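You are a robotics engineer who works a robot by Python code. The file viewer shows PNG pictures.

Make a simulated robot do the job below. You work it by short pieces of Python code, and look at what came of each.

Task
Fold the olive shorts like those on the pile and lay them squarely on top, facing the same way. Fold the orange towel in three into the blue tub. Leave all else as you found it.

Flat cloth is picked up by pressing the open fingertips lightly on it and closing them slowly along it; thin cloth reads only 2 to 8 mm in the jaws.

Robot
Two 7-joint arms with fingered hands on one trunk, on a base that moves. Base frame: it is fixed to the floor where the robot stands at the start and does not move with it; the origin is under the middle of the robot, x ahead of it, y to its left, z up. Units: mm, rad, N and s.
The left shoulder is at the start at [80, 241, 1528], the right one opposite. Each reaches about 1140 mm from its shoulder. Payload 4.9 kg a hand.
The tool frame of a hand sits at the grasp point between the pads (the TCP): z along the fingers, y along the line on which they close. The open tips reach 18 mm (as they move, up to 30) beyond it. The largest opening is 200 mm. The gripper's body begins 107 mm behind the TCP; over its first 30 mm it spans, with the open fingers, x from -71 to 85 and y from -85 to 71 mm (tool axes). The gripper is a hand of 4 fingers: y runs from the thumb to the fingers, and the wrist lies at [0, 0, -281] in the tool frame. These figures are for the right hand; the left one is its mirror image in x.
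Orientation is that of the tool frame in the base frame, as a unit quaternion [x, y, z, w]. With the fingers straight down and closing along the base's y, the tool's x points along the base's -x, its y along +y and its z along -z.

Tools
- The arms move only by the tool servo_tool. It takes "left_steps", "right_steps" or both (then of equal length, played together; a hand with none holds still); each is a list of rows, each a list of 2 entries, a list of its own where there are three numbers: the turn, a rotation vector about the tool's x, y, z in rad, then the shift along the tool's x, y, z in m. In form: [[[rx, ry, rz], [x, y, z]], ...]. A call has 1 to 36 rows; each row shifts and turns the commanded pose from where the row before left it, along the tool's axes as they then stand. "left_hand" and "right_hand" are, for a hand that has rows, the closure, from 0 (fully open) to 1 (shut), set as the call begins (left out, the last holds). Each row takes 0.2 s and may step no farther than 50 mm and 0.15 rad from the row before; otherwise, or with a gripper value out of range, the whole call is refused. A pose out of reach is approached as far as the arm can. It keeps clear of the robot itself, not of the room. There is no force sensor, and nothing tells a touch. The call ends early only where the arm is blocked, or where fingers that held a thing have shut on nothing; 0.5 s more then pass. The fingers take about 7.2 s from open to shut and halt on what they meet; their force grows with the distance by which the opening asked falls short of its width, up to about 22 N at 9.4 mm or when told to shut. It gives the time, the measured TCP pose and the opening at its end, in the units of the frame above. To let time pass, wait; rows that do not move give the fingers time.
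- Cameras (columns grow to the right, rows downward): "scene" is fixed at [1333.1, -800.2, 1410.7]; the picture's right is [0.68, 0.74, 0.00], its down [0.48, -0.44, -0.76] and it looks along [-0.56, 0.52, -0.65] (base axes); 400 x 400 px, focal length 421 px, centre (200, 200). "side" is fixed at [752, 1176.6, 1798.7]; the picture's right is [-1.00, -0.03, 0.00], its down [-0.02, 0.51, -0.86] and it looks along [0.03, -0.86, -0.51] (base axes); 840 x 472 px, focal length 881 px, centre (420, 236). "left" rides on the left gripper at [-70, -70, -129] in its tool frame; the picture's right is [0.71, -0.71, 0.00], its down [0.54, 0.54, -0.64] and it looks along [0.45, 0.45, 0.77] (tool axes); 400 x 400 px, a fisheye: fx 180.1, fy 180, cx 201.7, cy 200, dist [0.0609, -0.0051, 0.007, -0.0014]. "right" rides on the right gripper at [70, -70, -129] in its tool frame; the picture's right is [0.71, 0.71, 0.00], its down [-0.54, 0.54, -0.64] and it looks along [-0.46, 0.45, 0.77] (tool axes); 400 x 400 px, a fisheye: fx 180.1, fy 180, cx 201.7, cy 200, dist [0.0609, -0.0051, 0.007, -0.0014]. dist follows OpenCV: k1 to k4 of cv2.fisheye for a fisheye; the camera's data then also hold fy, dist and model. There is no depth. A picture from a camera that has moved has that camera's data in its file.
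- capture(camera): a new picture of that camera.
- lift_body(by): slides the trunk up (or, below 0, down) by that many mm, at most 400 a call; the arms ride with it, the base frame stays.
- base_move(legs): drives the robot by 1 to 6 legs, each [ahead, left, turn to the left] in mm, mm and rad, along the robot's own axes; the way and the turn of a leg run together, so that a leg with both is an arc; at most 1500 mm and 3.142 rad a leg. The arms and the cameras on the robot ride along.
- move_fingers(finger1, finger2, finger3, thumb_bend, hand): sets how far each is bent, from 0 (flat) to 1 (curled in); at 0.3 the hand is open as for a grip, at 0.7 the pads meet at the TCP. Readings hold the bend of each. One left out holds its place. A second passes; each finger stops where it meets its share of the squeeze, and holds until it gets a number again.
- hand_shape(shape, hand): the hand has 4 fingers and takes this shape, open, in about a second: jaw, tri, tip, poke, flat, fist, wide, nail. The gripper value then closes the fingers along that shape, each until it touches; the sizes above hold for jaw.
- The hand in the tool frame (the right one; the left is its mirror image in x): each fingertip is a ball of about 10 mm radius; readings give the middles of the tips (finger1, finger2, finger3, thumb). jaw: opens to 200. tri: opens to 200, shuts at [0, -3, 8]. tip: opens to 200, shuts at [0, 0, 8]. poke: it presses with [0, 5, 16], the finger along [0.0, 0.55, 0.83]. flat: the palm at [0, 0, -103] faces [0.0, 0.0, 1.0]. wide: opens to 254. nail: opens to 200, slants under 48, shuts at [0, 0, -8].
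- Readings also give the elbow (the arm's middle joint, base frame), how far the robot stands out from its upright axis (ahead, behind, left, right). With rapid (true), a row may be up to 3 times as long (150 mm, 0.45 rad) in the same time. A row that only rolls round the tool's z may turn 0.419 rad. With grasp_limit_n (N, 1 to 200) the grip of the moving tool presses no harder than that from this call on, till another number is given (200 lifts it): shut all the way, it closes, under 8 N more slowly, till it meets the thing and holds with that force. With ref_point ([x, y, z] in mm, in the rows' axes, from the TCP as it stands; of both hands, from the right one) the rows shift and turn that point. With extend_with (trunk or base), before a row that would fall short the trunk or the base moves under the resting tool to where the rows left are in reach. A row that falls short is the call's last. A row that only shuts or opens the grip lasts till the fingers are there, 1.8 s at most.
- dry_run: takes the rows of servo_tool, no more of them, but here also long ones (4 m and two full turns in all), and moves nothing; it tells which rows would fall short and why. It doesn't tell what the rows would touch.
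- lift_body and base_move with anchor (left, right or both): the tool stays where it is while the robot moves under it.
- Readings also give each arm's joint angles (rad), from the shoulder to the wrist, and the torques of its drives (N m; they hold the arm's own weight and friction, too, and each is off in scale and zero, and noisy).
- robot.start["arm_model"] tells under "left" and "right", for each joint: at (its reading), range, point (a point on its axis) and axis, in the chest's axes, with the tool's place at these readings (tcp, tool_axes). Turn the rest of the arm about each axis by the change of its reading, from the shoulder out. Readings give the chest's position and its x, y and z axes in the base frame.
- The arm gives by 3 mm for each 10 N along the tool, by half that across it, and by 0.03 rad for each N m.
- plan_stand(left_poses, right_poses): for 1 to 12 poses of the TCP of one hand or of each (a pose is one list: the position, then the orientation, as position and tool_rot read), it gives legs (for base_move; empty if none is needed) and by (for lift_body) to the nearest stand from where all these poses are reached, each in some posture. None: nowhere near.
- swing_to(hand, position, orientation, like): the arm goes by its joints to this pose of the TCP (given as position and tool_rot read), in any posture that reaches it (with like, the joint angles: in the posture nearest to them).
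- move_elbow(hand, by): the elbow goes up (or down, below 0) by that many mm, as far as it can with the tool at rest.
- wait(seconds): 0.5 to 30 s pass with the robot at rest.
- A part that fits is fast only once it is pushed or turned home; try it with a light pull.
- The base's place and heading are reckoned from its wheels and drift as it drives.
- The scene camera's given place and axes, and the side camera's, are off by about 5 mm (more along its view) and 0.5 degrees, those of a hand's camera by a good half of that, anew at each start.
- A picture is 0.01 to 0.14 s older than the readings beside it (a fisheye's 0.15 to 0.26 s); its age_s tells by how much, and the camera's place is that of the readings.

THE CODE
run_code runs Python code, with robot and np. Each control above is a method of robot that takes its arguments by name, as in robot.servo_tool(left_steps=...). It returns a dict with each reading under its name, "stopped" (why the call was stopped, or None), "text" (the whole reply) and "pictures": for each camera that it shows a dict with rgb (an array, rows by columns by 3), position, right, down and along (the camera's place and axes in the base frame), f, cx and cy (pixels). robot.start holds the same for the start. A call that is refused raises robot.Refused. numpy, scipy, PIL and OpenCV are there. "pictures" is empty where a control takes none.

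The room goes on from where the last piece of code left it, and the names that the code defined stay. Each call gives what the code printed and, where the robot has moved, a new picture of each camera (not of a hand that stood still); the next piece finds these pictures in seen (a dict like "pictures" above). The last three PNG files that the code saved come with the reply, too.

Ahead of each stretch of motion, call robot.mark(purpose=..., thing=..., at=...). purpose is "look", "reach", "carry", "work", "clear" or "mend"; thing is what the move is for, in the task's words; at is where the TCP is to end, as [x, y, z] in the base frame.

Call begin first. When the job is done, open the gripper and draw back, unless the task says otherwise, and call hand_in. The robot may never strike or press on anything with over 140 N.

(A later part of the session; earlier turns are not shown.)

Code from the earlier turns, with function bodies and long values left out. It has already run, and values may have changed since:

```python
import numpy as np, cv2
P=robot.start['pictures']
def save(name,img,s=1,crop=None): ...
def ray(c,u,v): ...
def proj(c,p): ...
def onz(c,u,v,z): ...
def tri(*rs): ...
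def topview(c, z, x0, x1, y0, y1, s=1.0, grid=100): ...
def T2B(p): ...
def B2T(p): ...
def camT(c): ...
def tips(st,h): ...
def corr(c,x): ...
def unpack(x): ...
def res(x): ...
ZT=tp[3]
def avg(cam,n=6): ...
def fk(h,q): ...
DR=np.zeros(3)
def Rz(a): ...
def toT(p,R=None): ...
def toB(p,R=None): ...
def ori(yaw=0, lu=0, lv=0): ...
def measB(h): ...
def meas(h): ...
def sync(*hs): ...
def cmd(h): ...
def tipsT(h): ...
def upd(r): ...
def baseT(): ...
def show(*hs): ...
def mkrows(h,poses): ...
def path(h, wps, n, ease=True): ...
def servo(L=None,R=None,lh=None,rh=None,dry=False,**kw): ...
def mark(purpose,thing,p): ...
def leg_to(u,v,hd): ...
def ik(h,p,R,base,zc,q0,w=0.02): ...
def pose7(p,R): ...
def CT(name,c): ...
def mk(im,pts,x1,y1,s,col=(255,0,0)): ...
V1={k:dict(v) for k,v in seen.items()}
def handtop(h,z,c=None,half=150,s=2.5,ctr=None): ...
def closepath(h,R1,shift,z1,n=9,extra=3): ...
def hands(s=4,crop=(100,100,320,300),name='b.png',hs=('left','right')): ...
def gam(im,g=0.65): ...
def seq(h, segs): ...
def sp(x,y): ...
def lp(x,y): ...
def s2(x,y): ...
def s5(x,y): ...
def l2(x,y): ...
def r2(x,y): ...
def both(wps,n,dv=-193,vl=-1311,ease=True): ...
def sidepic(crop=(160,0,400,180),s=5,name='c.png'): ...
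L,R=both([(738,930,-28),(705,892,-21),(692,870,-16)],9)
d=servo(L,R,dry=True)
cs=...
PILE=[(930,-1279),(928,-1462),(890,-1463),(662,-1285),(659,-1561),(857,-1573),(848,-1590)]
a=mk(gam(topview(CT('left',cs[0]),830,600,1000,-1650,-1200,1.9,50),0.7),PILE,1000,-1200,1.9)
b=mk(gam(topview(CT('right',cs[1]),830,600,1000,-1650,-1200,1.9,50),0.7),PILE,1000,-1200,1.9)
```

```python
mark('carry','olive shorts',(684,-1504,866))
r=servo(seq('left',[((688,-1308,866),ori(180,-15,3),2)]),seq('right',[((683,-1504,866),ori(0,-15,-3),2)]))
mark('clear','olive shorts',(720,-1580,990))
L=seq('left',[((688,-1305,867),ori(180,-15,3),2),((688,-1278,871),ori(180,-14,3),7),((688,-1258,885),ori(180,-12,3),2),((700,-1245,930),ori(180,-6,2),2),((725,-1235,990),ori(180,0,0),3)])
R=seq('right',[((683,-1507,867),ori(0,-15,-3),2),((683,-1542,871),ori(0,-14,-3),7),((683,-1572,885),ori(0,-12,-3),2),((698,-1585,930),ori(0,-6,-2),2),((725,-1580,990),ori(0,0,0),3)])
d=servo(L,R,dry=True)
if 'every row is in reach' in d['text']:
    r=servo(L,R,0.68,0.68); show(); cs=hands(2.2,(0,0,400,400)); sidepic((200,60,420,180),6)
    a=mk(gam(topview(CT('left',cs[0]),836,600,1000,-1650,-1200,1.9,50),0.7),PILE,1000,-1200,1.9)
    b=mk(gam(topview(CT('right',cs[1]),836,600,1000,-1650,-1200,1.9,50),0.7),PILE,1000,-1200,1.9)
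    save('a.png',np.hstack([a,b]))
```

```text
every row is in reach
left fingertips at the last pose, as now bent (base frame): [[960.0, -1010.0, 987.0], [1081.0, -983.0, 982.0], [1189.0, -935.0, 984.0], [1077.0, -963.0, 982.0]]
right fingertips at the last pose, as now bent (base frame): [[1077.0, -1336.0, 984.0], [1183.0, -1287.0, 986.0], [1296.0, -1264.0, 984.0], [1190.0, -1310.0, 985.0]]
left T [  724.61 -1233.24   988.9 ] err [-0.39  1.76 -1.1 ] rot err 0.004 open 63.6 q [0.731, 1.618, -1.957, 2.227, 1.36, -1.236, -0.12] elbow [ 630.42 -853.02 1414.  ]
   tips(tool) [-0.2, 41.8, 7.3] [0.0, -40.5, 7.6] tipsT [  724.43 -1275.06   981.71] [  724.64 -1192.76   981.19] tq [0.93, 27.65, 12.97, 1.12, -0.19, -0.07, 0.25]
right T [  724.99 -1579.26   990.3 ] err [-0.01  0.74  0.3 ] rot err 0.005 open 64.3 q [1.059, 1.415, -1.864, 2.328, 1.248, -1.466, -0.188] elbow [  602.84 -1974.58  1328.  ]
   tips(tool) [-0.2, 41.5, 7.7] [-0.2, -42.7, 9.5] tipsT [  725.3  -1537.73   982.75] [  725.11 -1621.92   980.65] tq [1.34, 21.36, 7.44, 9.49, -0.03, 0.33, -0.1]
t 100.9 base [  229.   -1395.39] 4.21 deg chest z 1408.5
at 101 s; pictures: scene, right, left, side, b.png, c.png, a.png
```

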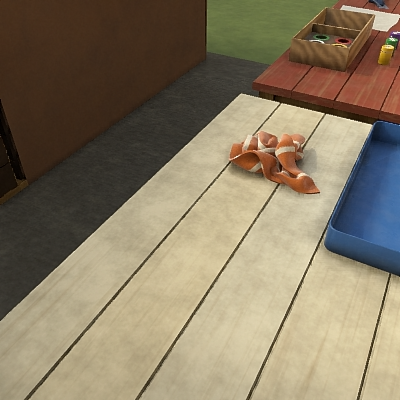

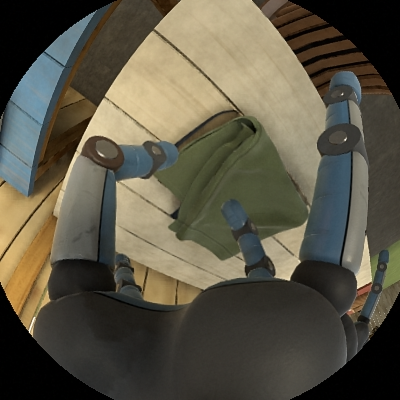

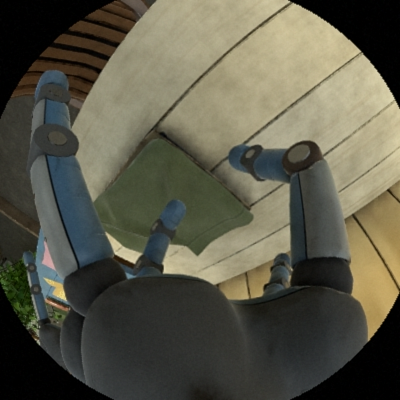

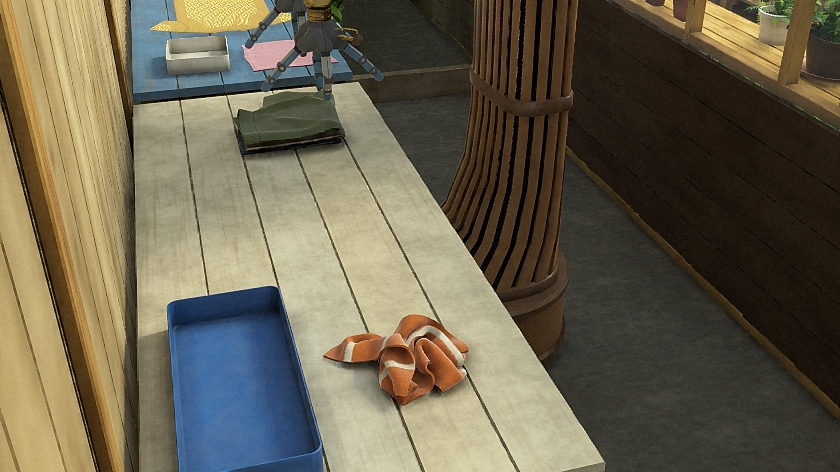

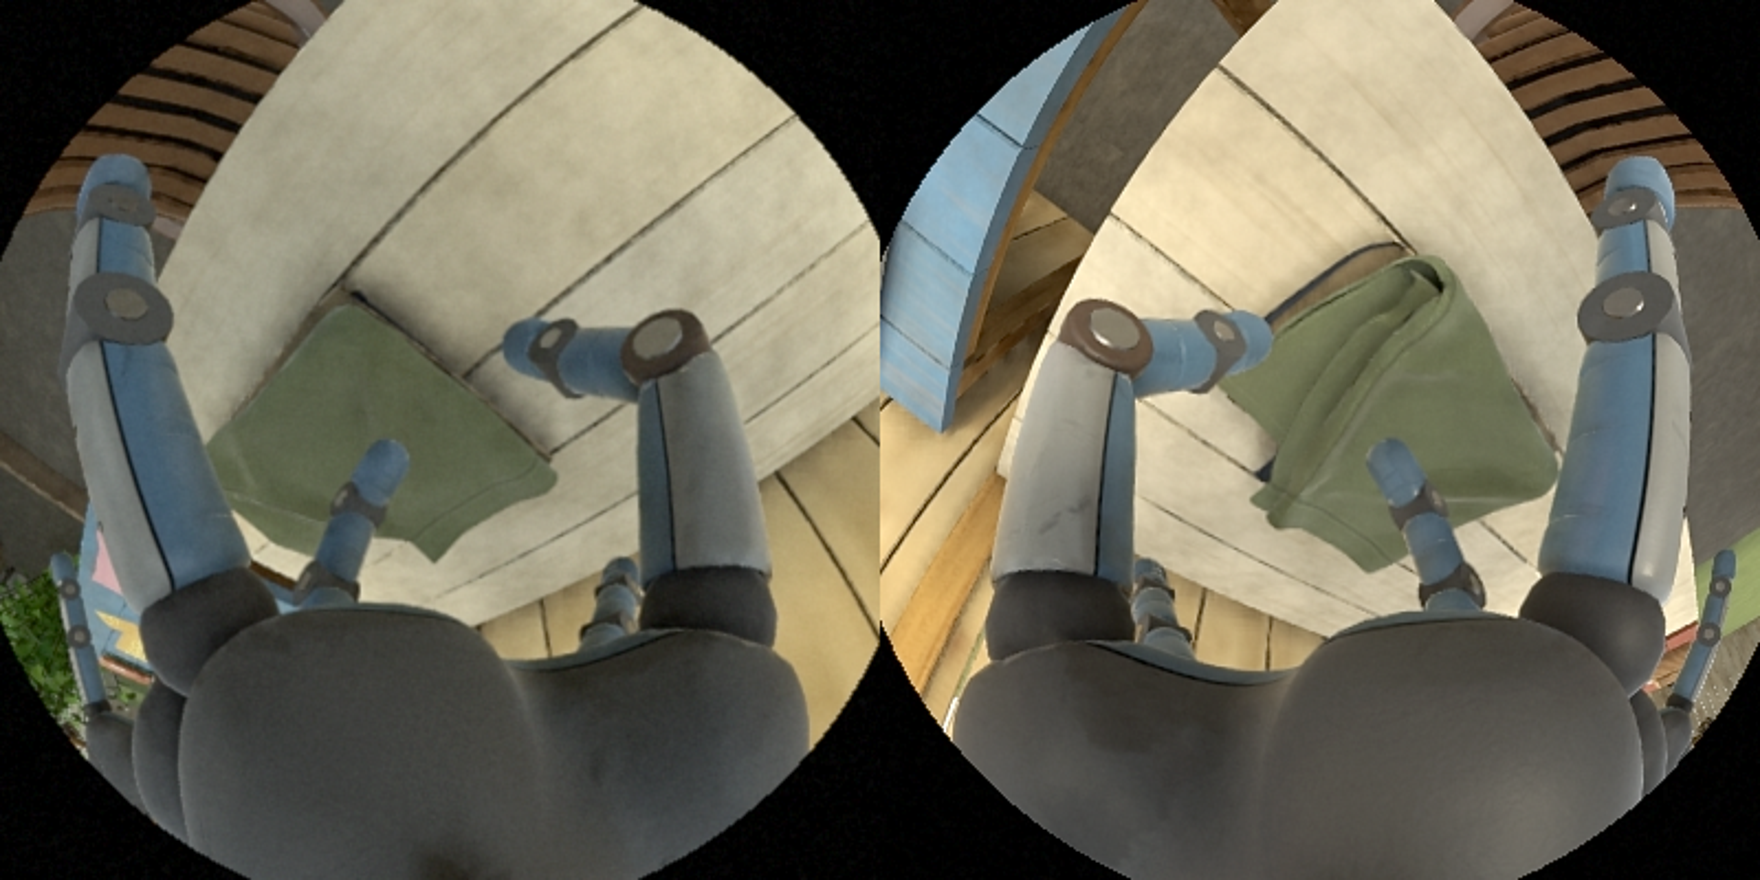

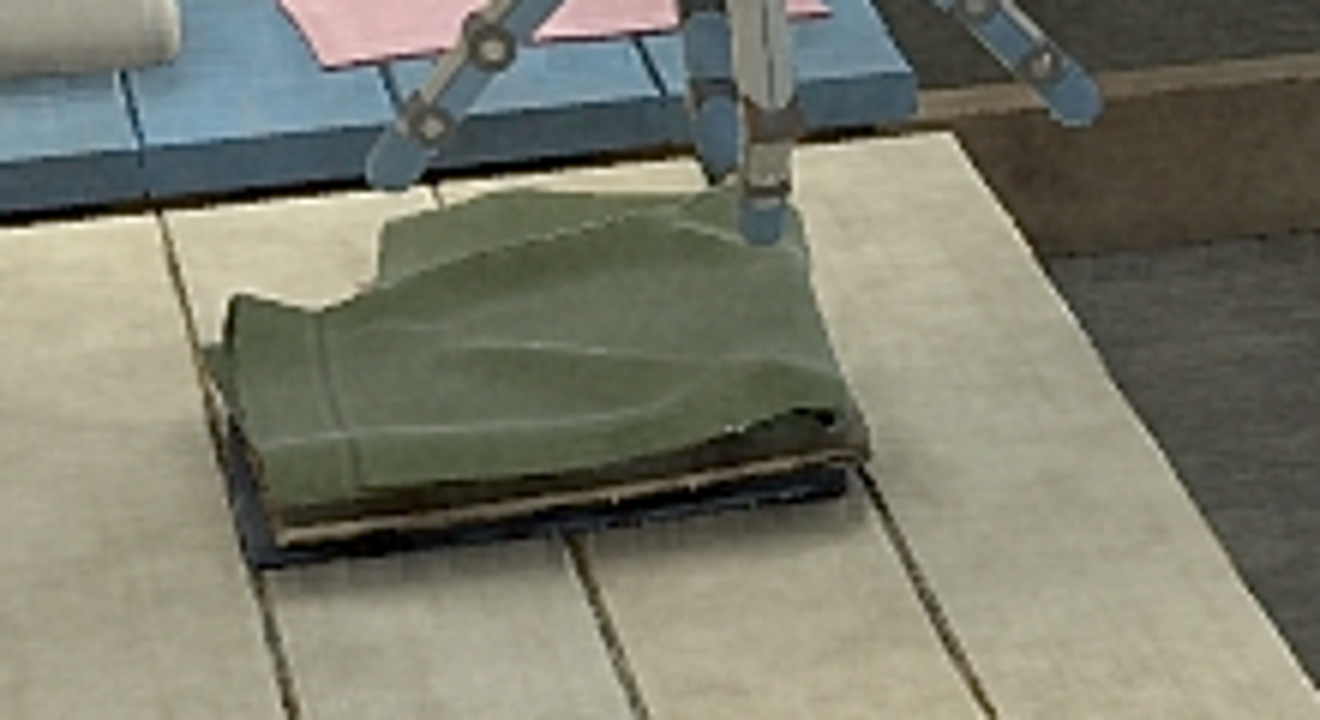

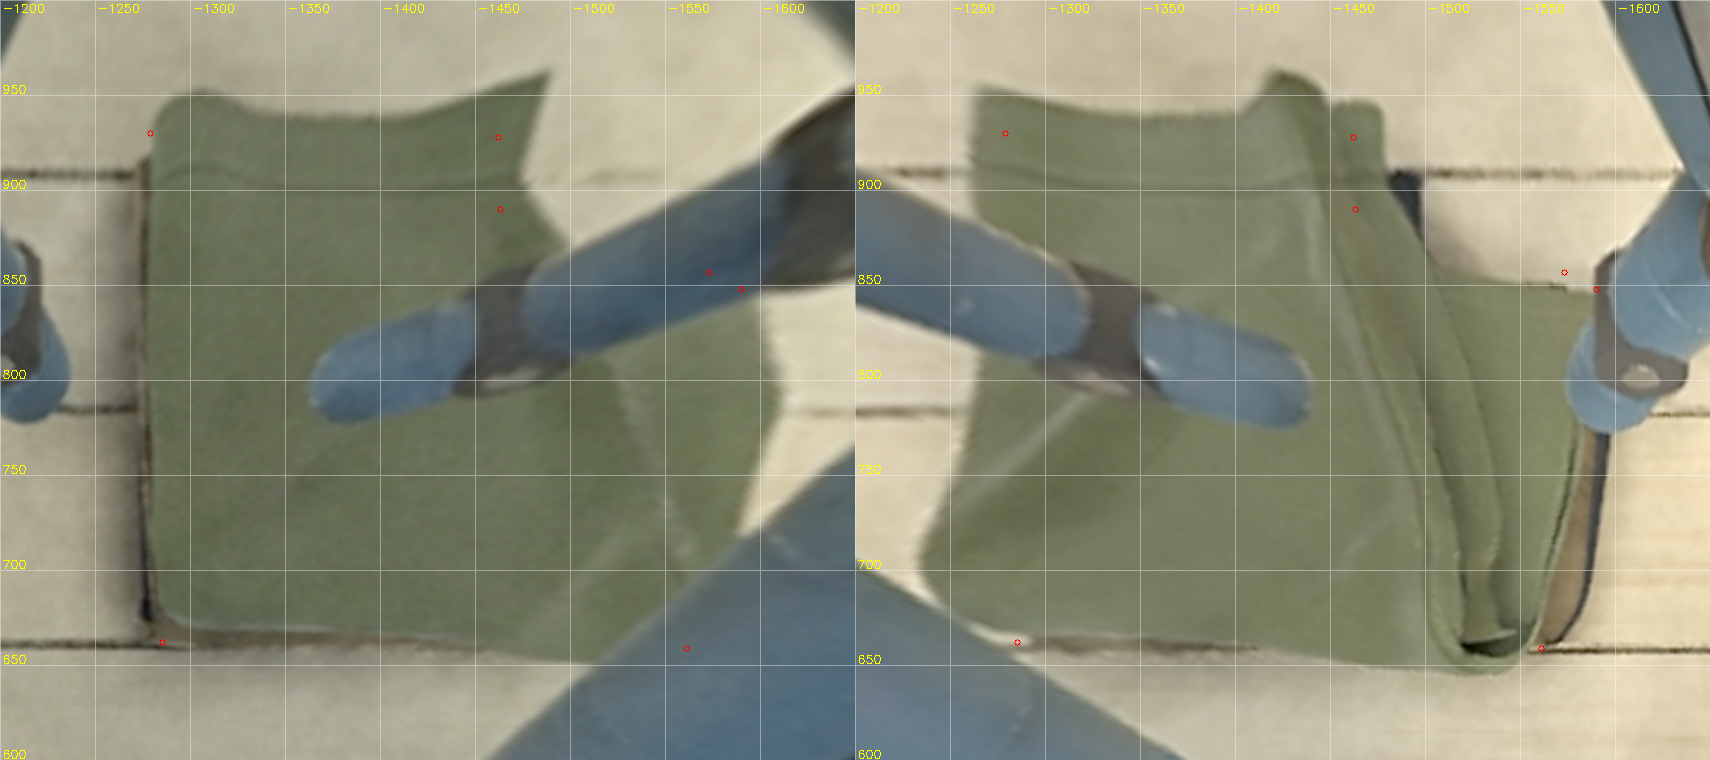

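```python
Vshorts={'left':CT('left',cs[0]),'right':CT('right',cs[1])}
sd=avg('side',8); sc=avg('scene',8)
save('a.png',gam(sd['rgb'],0.8),9,(315,305,480,412))
save('b.png',gam(sc['rgb'],0.8),13,(220,120,330,202))
im1=cv2.resize(gam(V1['left']['rgb'][175:270,130:225],0.8),None,fx=9,fy=9,interpolation=cv2.INTER_CUBIC)
im2=cv2.resize(gam(P['right']['rgb'][195:290,165:260],0.9),None,fx=9,fy=9,interpolation=cv2.INTER_CUBIC)
save('c.png',np.hstack([im1,im2]))
```

```text
at 101 s; pictures: a.png, b.png, c.png
```

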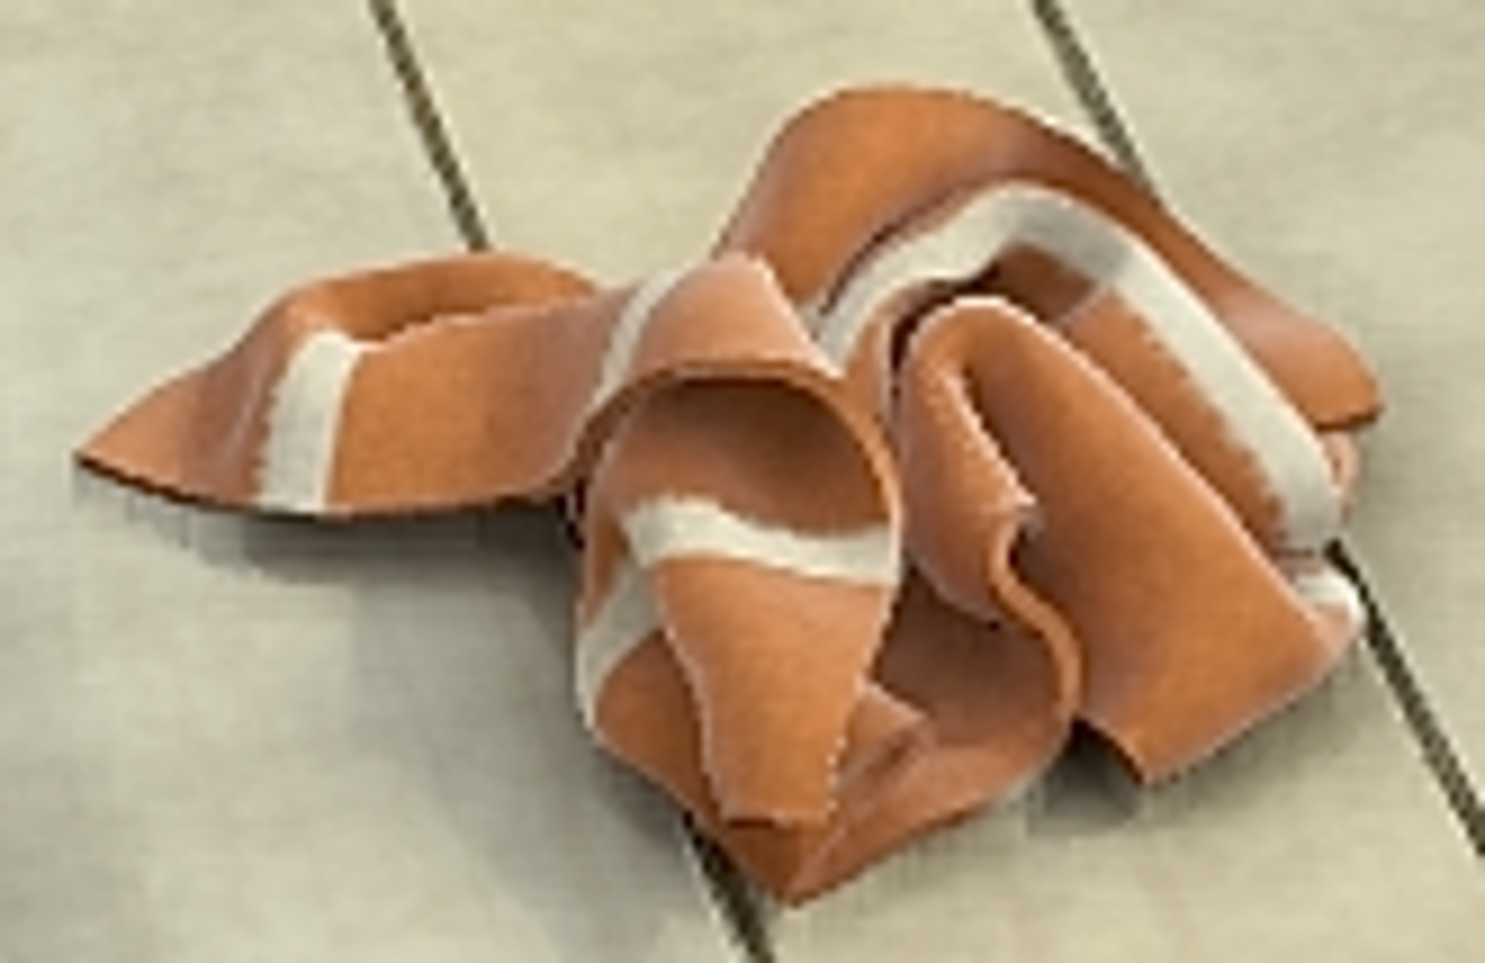

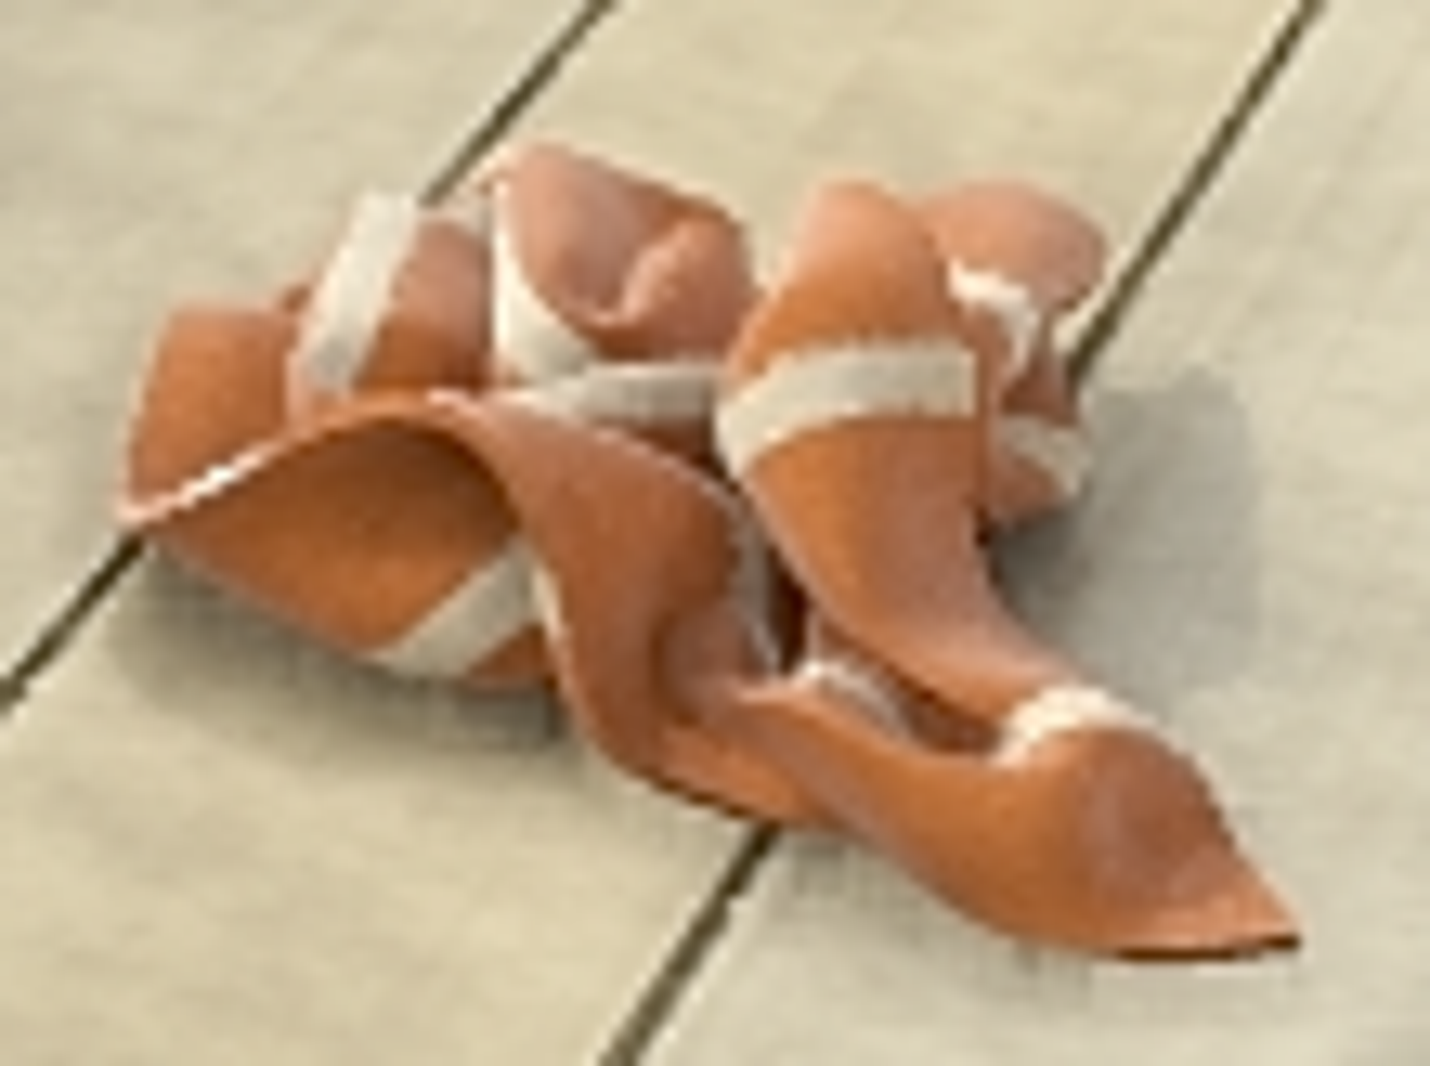

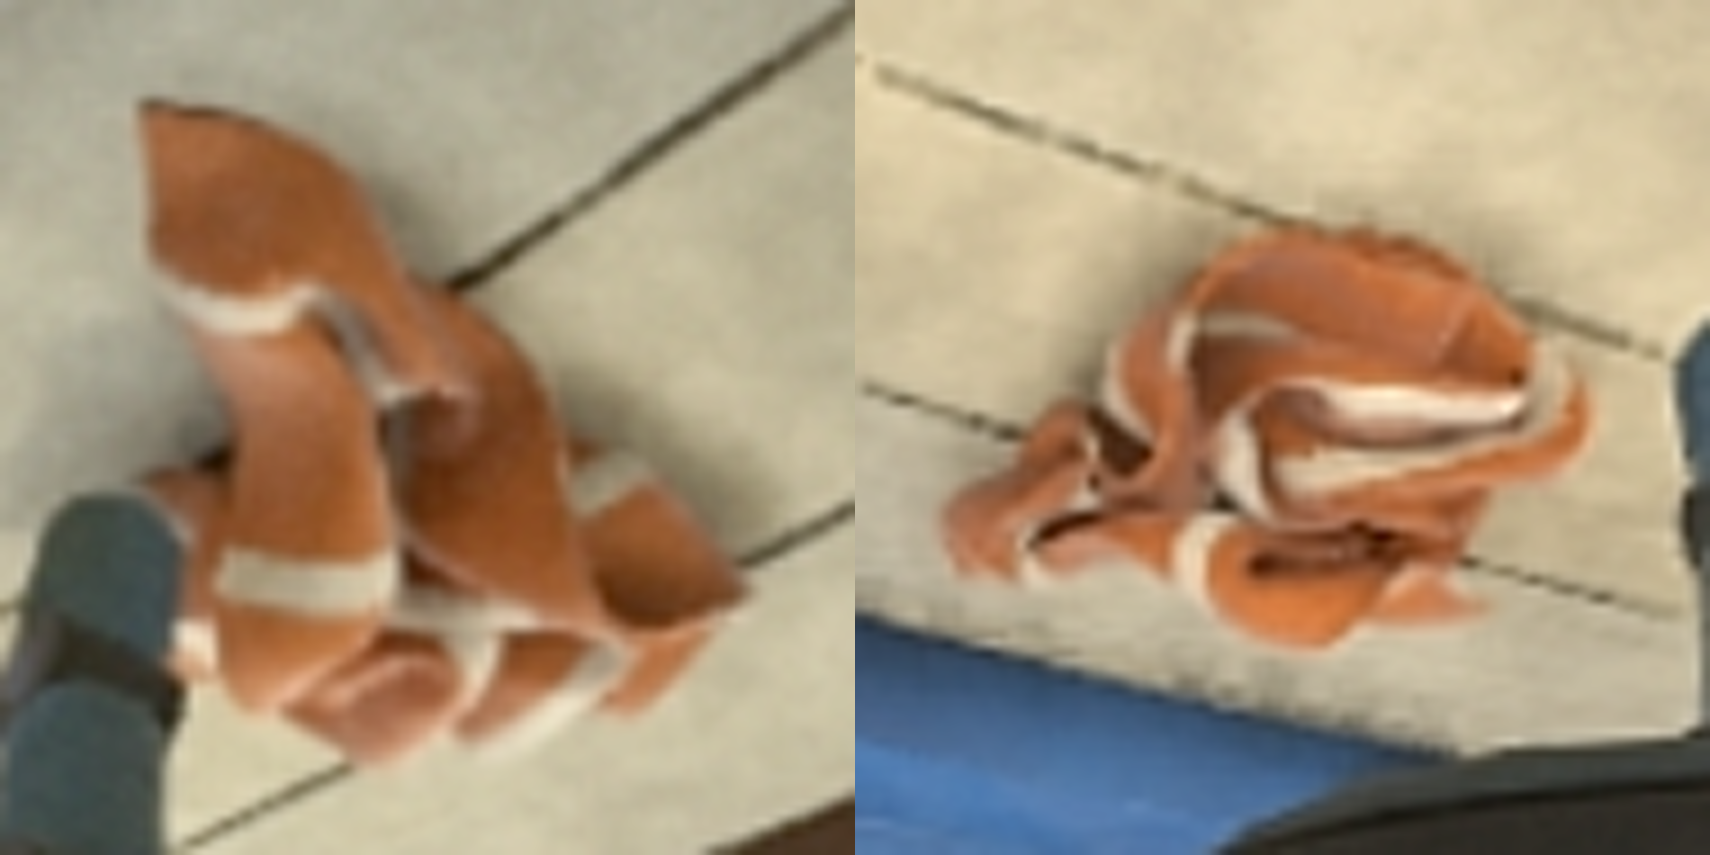

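```python
mark('reach','orange towel',(711,-620,990))
r=upd(robot.base_move(legs=[leg_to(215,-390,0)])); sync(); show()
cl=avg('left',3); cr=avg('right',3)
REF=[(893.6,-385.7),(521.6,-7.6),(661,-7.6),(801,-7.6)]
a=mk(gam(topview(CT('left',cl),ZT+3,480,1200,-700,100,1.1,50),0.8),REF,1200,100,1.1)
b=mk(gam(topview(CT('right',cr),ZT+3,480,1200,-700,100,1.1,50),0.8),REF,1200,100,1.1)
save('a.png',np.hstack([a,b]))
save('b.png',gam(np.hstack([cl['rgb'],cr['rgb']]),0.8),2.2)
```

```text
left T [ 721.22 -266.76  988.9 ] err [0. 0. 0.] rot err 0.000 open 63.6 q [0.731, 1.618, -1.957, 2.225, 1.36, -1.236, -0.12] elbow [ 657.65  120.14 1414.  ]
   tips(tool) [-0.2, 41.8, 7.3] [0.0, -40.5, 7.6] tipsT [ 717.67 -308.42  981.7 ] [ 724.53 -226.41  981.2 ] tq [0.76, 28.57, 12.99, 1.12, -0.11, -0.27, 0.22]
right T [ 693.01 -612.01  990.3 ] err [0. 0. 0.] rot err 0.000 open 64.3 q [1.059, 1.415, -1.864, 2.328, 1.25, -1.466, -0.187] elbow [ 538.37 -995.39 1328.  ]
   tips(tool) [-0.2, 41.5, 7.7] [-0.2, -42.7, 9.5] tipsT [ 696.68 -570.65  982.75] [ 689.71 -654.55  980.65] tq [1.22, 21.78, 7.51, 9.3, -0.09, 0.42, -0.07]
t 106.3 base [ 211.67 -385.8 ] -0.55 deg chest z 1408.5
at 106 s; pictures: scene, right, left, side, a.png, b.png
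```

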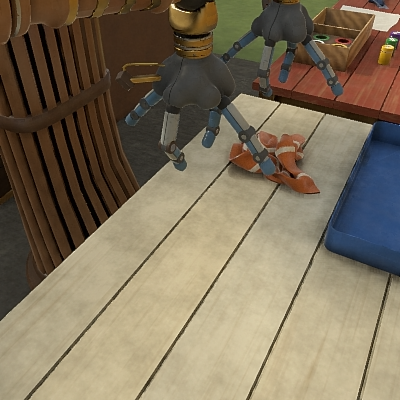

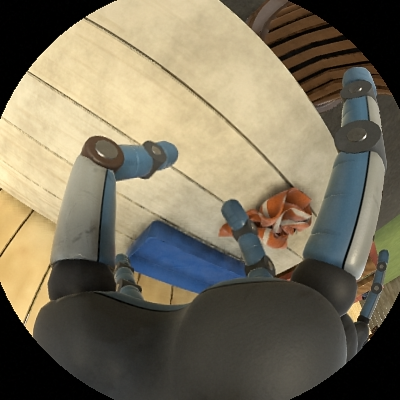

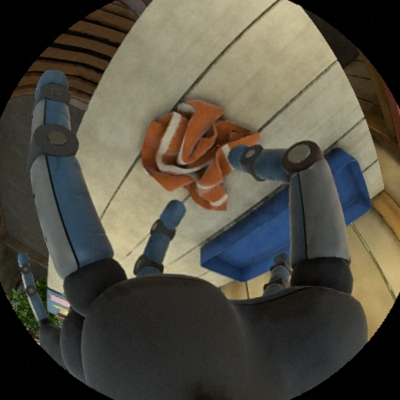

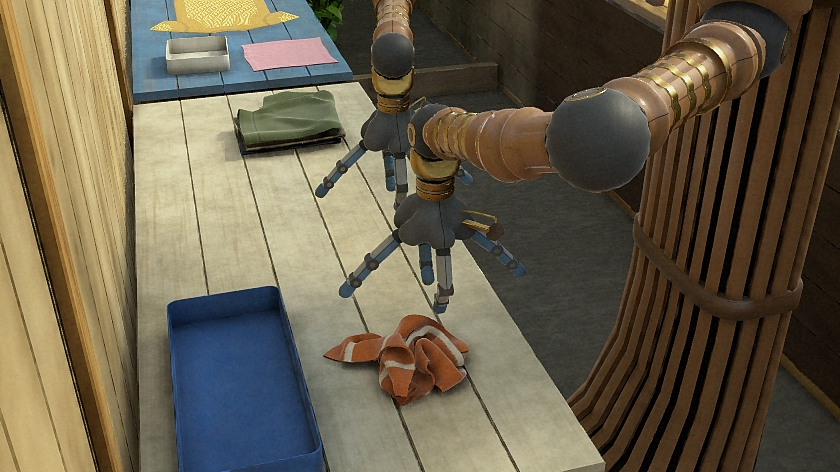

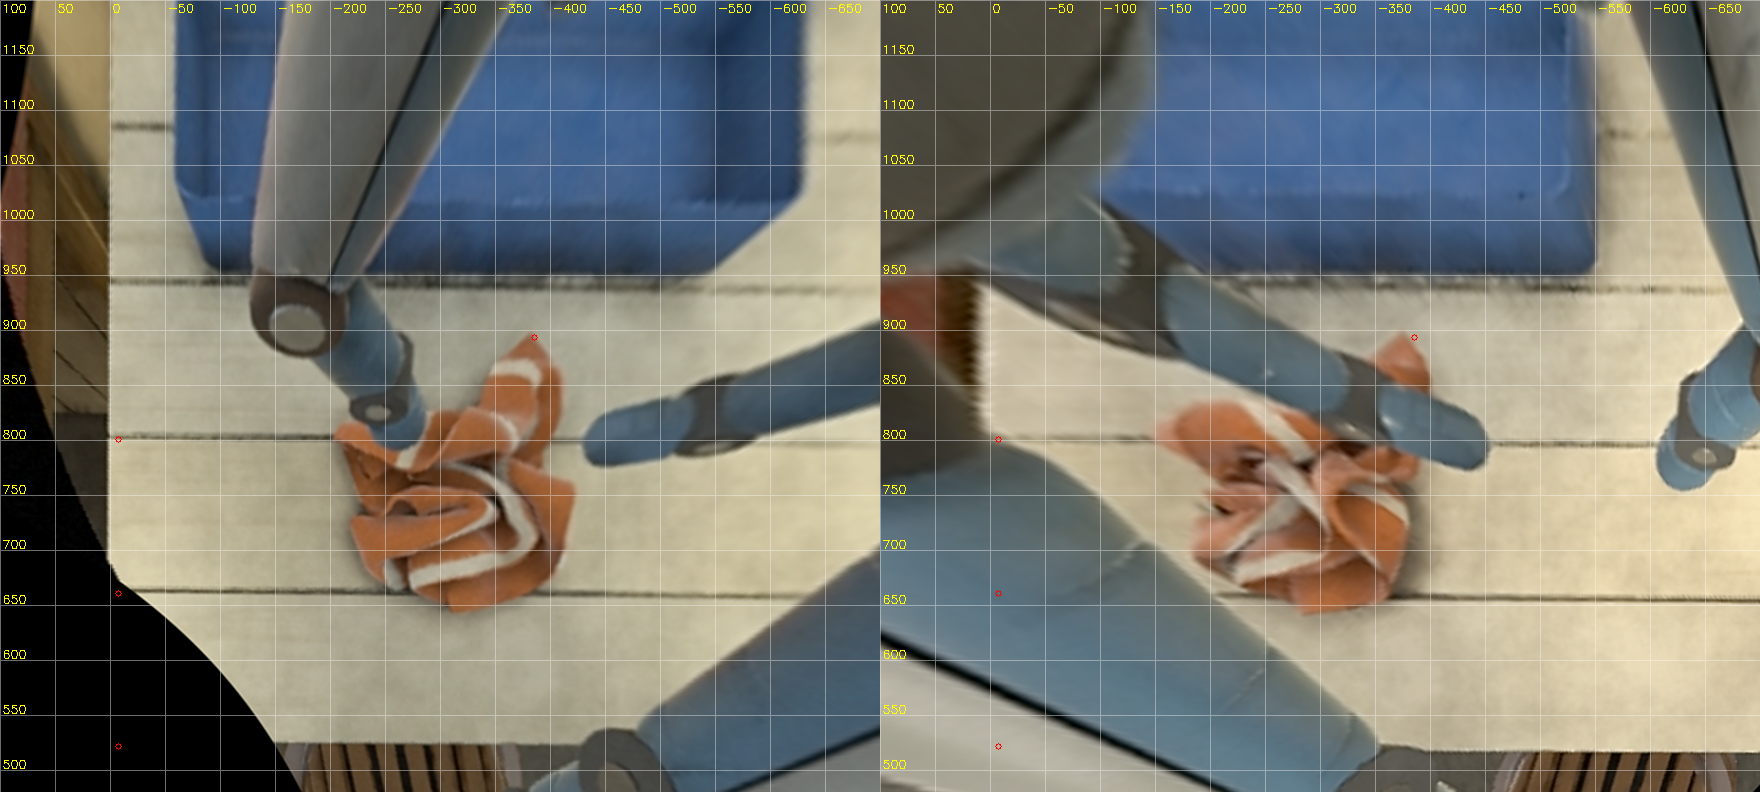

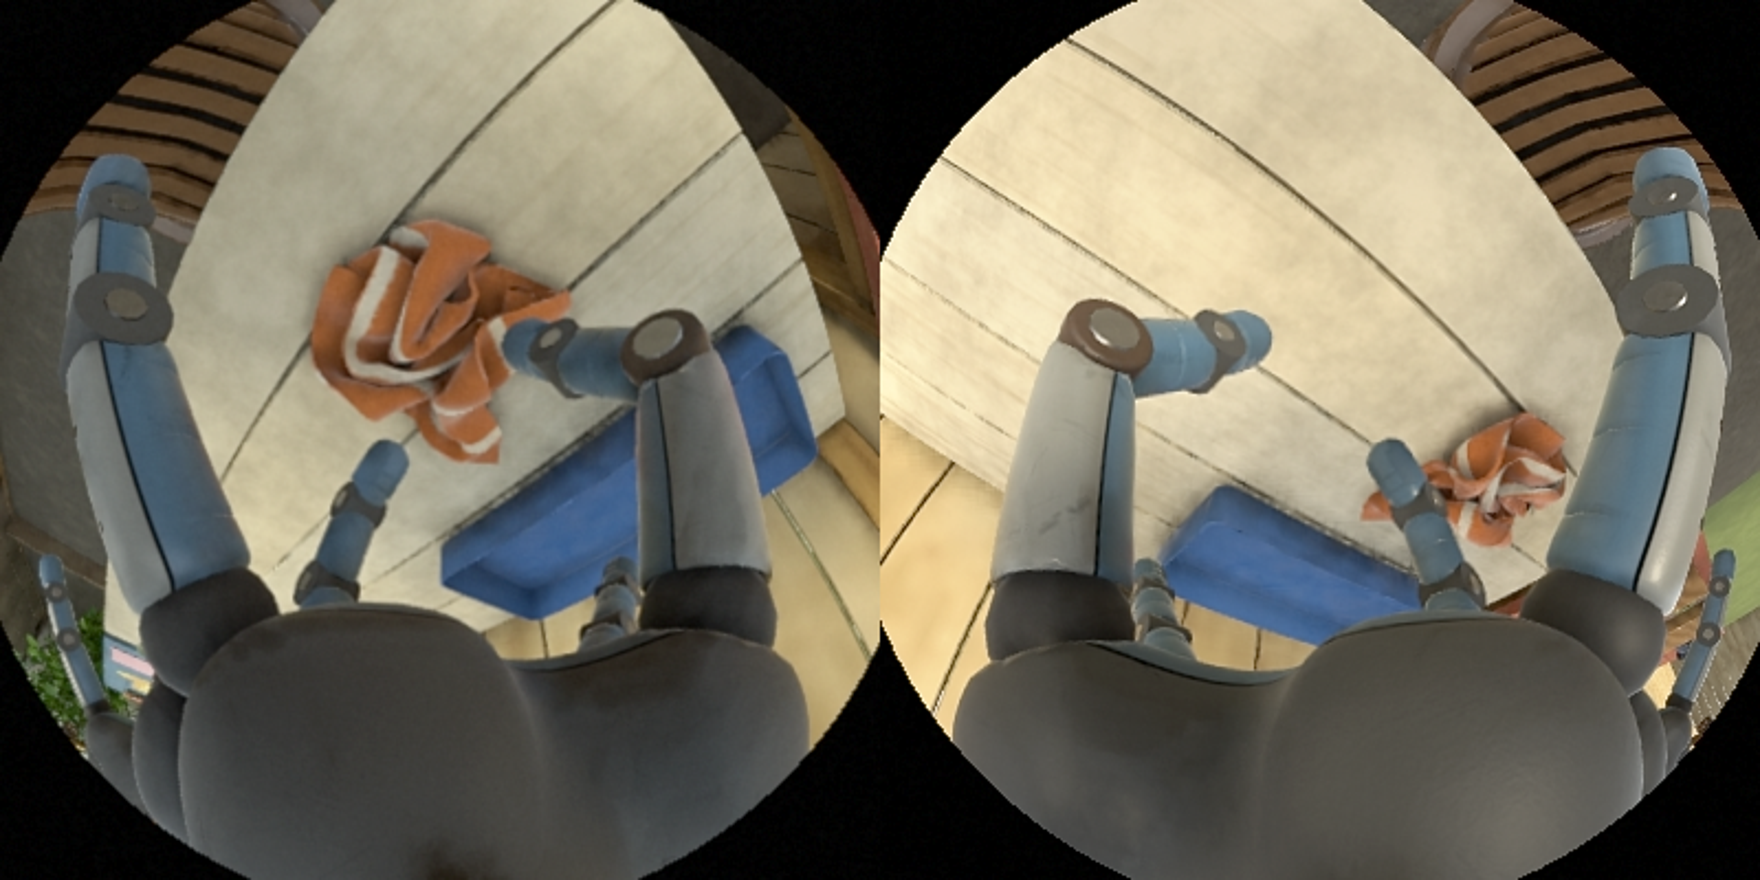

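```python
DR[:]=[9,20,0.009]
cl=avg('left',8)
CL=CT('left',cl); CR=CT('right',cr); CS=CT('side',sd); CC=CT('scene',sc)
save('a.png',gam(cl['rgb'],0.8),9,(130,90,275,220))
a=mk(gam(topview(CL,ZT+3,480,1200,-700,100,1.1,50),0.8),REF,1200,100,1.1)
b=mk(gam(topview(CR,ZT+3,480,1200,-700,100,1.1,50),0.8),REF,1200,100,1.1)
save('c.png',np.hstack([a,b]))
im=cv2.resize(gam(P['left']['rgb'][0:60,150:310],0.8),None,fx=9,fy=9,interpolation=cv2.INTER_CUBIC)
save('b.png',im)
```

```text
at 106 s; pictures: a.png, c.png, b.png
```

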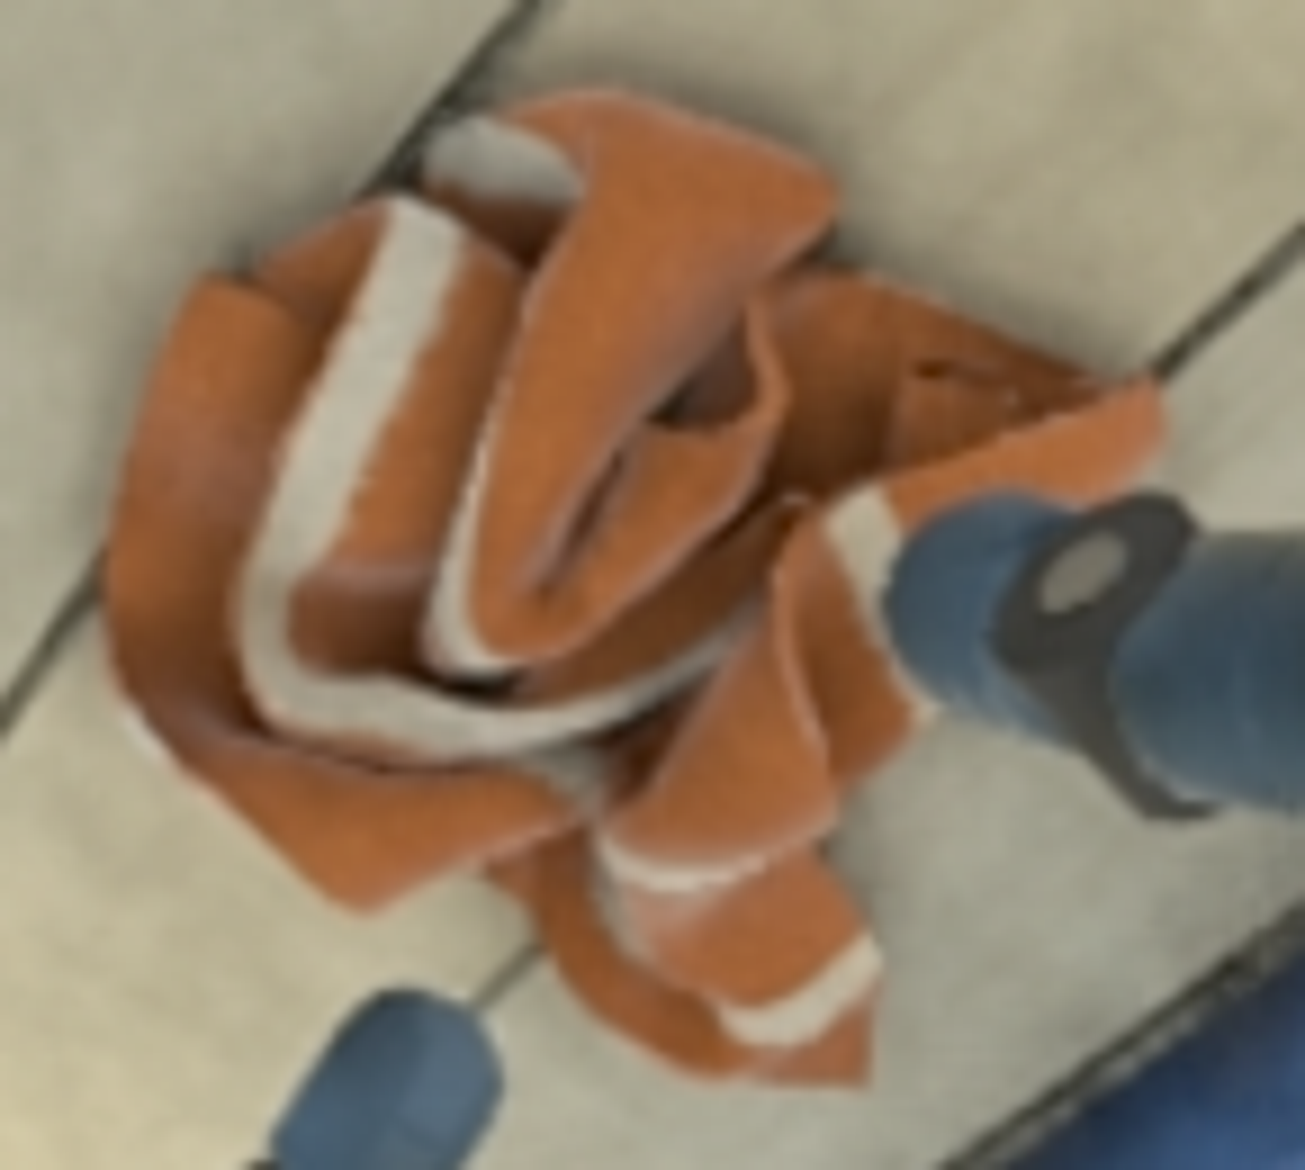

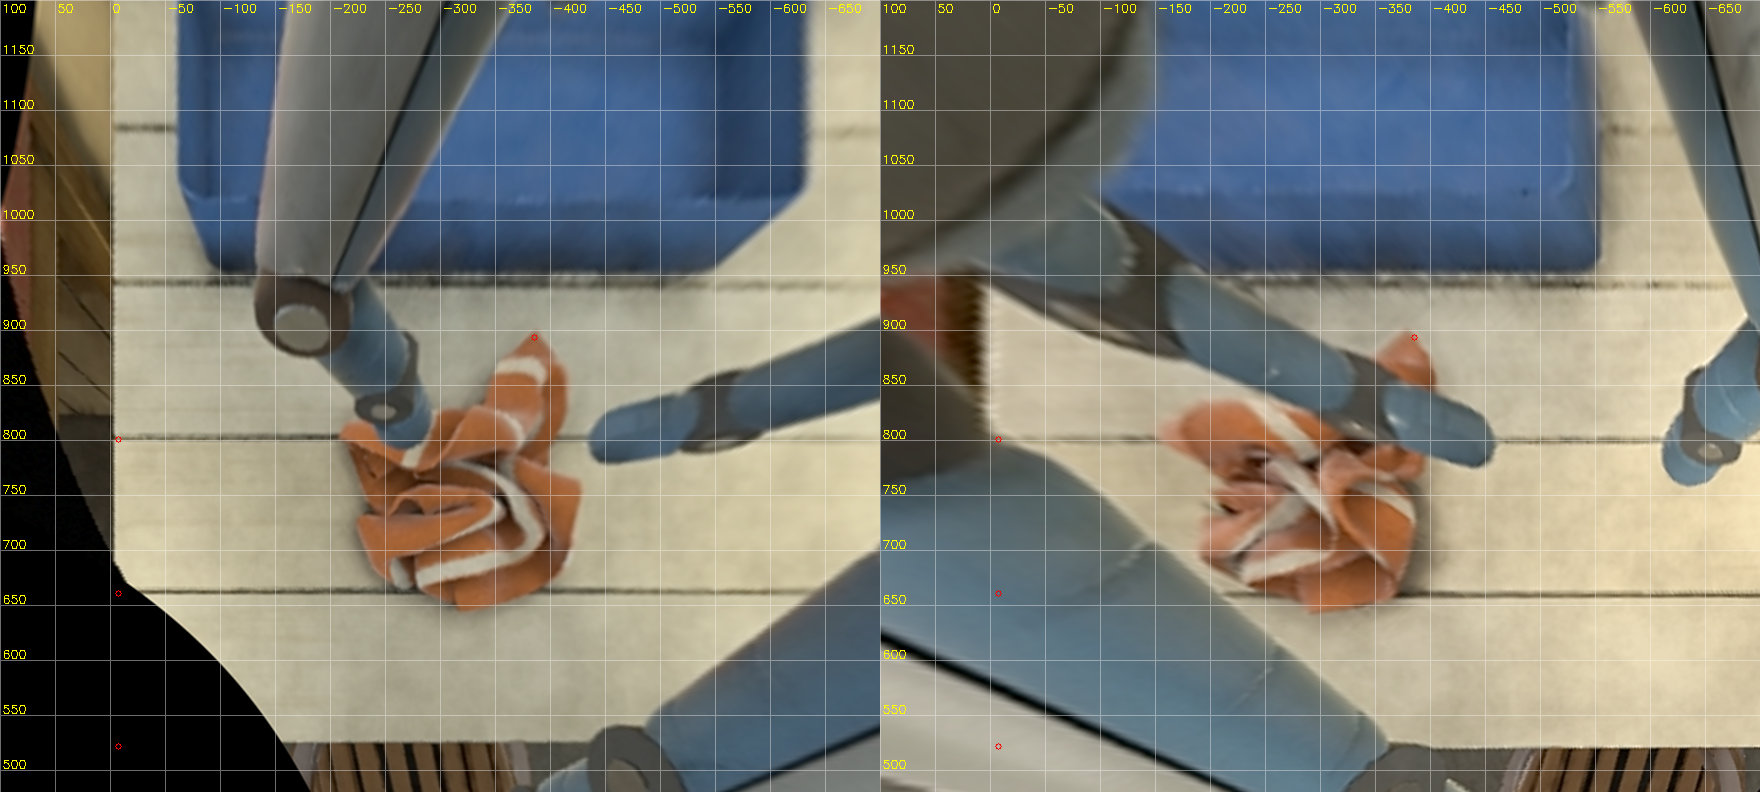

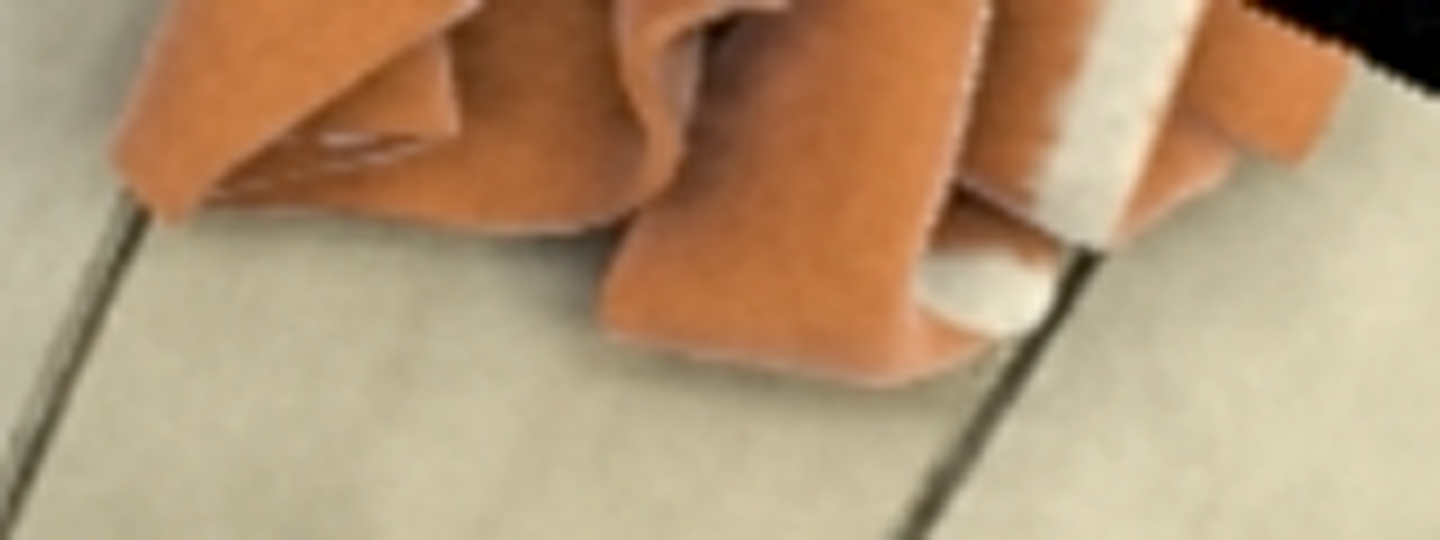

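```python
def rimpt(a,b): return tri(a,b)
print('rim near right',tri(ray(CS,556/2,575/2),ray(CC,988/3,676/3)))
mark('reach','orange towel',(864,-384,880))
L=path('left',[((735,-110,1000),ori(180))],14)
R=path('right',[((770,-500,975),ori(40)),((850,-400,930),ori(82)),((864,-384,880),ori(90))],14)
d=servo(L,R,dry=True)
if 'every row is in reach' in d['text']:
    r=servo(L,R,0.72,0.765); show()
    save('a.png',gam(handtop('right',ZT+8,s=3.5,half=130),0.8)); cs=hands(2.2,(0,0,400,400))
```

```text
rim near right (array([ 949.22, -546.31,  855.4 ]), [1.0, 1.0])
every row is in reach
left fingertips at the last pose, as now bent (base frame): [[597.0, 61.0, 1013.0], [749.0, 65.0, 992.0], [875.0, 150.0, 1014.0], [724.0, 144.0, 992.0]]
right fingertips at the last pose, as now bent (base frame): [[987.0, -255.0, 893.0], [903.0, -128.0, 872.0], [898.0, 23.0, 894.0], [983.0, -103.0, 871.0]]
Traceback (most recent call last):
  File "code44", line 9, in <module>
    r=servo(L,R,0.72,0.765); show()
  File "code10", line 61, in servo
    r=upd(robot.servo_tool(**a,**kw)); CMD.update(new)
          ~~~~~~~~~~~~~~~~^^^^^^^^^^
Refused: row 7 steps farther than a row can; nothing moved
at 106 s; pictures: scene, side
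```

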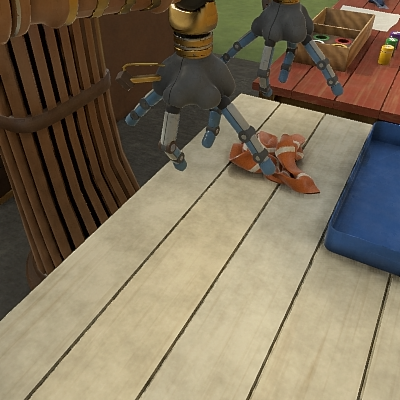

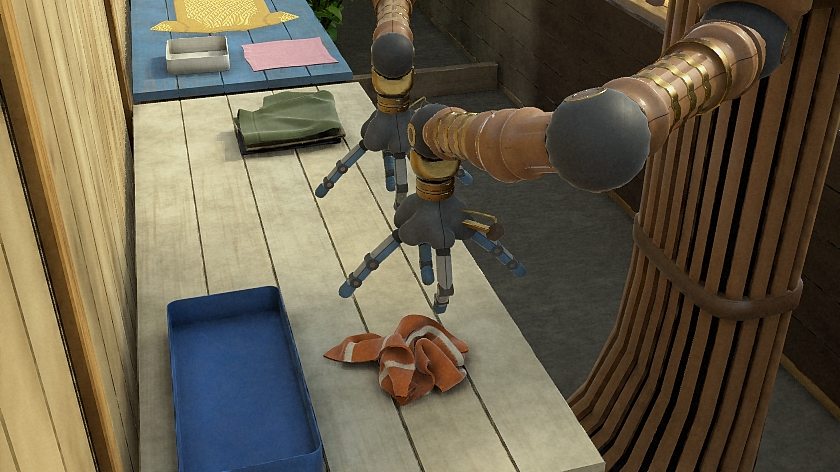

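```python
def plan(wl=None,wr=None,n=3,vmax=46,ease=True):
    while True:
        L=path('left',wl,n,ease) if wl else None; R=path('right',wr,n,ease) if wr else None
        ok=True
        for h,ps in(('left',L),('right',R)):
            if ps:
                rows=np.array(mkrows(h,ps)[0])
                if np.linalg.norm(rows[:,0],axis=1).max()>0.145 or np.linalg.norm(rows[:,1],axis=1).max()>vmax/1000: ok=False
        if ok: return L,R
        n+=1
def go(wl=None,wr=None,lh=None,rh=None,n=3,vmax=46,ease=True,**kw):
    L,R=plan(wl,wr,n,vmax,ease)
    a={}
    for h,ps in(('left',L),('right',R)):
        if ps: a[h+'_steps']=mkrows(h,ps)[0]
    d=robot.dry_run(**a)
    if 'every row is in reach' not in d['text']:
        print(d['text']); raise RuntimeError('not in reach')
    return servo(L,R,lh,rh,**kw)
r=go([((735,-110,1000),ori(180))],[((770,-500,975),ori(40)),((850,-400,930),ori(82)),((864,-384,880),ori(90))],None,0.765,n=14); show()
save('a.png',gam(handtop('right',ZT+8,s=3.5,half=130),0.8)); cs=hands(2.2,(0,0,400,400))
```

```text
left T [ 734.62 -109.04 1000.2 ] err [-0.38  0.96  0.2 ] rot err 0.004 open 63.6 q [1.082, 1.707, -1.981, 2.236, 1.417, -1.161, -0.412] elbow [ 539.65  218.75 1452.  ]
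   tips(tool) [-0.2, 41.8, 7.3] [0.0, -40.5, 7.6] tipsT [ 734.44 -150.87  993.07] [734.58 -68.57 992.44] tq [0.56, 27.87, 12.97, 0.99, -0.22, -0.24, 0.22]
right T [ 864.09 -382.16  880.2 ] err [0.09 1.84 0.2 ] rot err 0.004 open 47.9 q [0.346, 1.36, -1.899, 1.583, 1.339, -1.255, -1.827] elbow [ 718.44 -748.22 1302.  ]
   tips(tool) [0.3, 32.8, 7.8] [0.2, -33.0, 7.8] tipsT [ 831.28 -382.38  872.41] [ 897.08 -382.48  872.39] tq [0.5, 30.9, 9.25, 6.58, -0.18, 0.35, -0.11]
t 110.4 base [ 213.86 -396.05] -0.03 deg chest z 1408.1
at 110 s; pictures: scene, right, left, side, a.png, b.png
```

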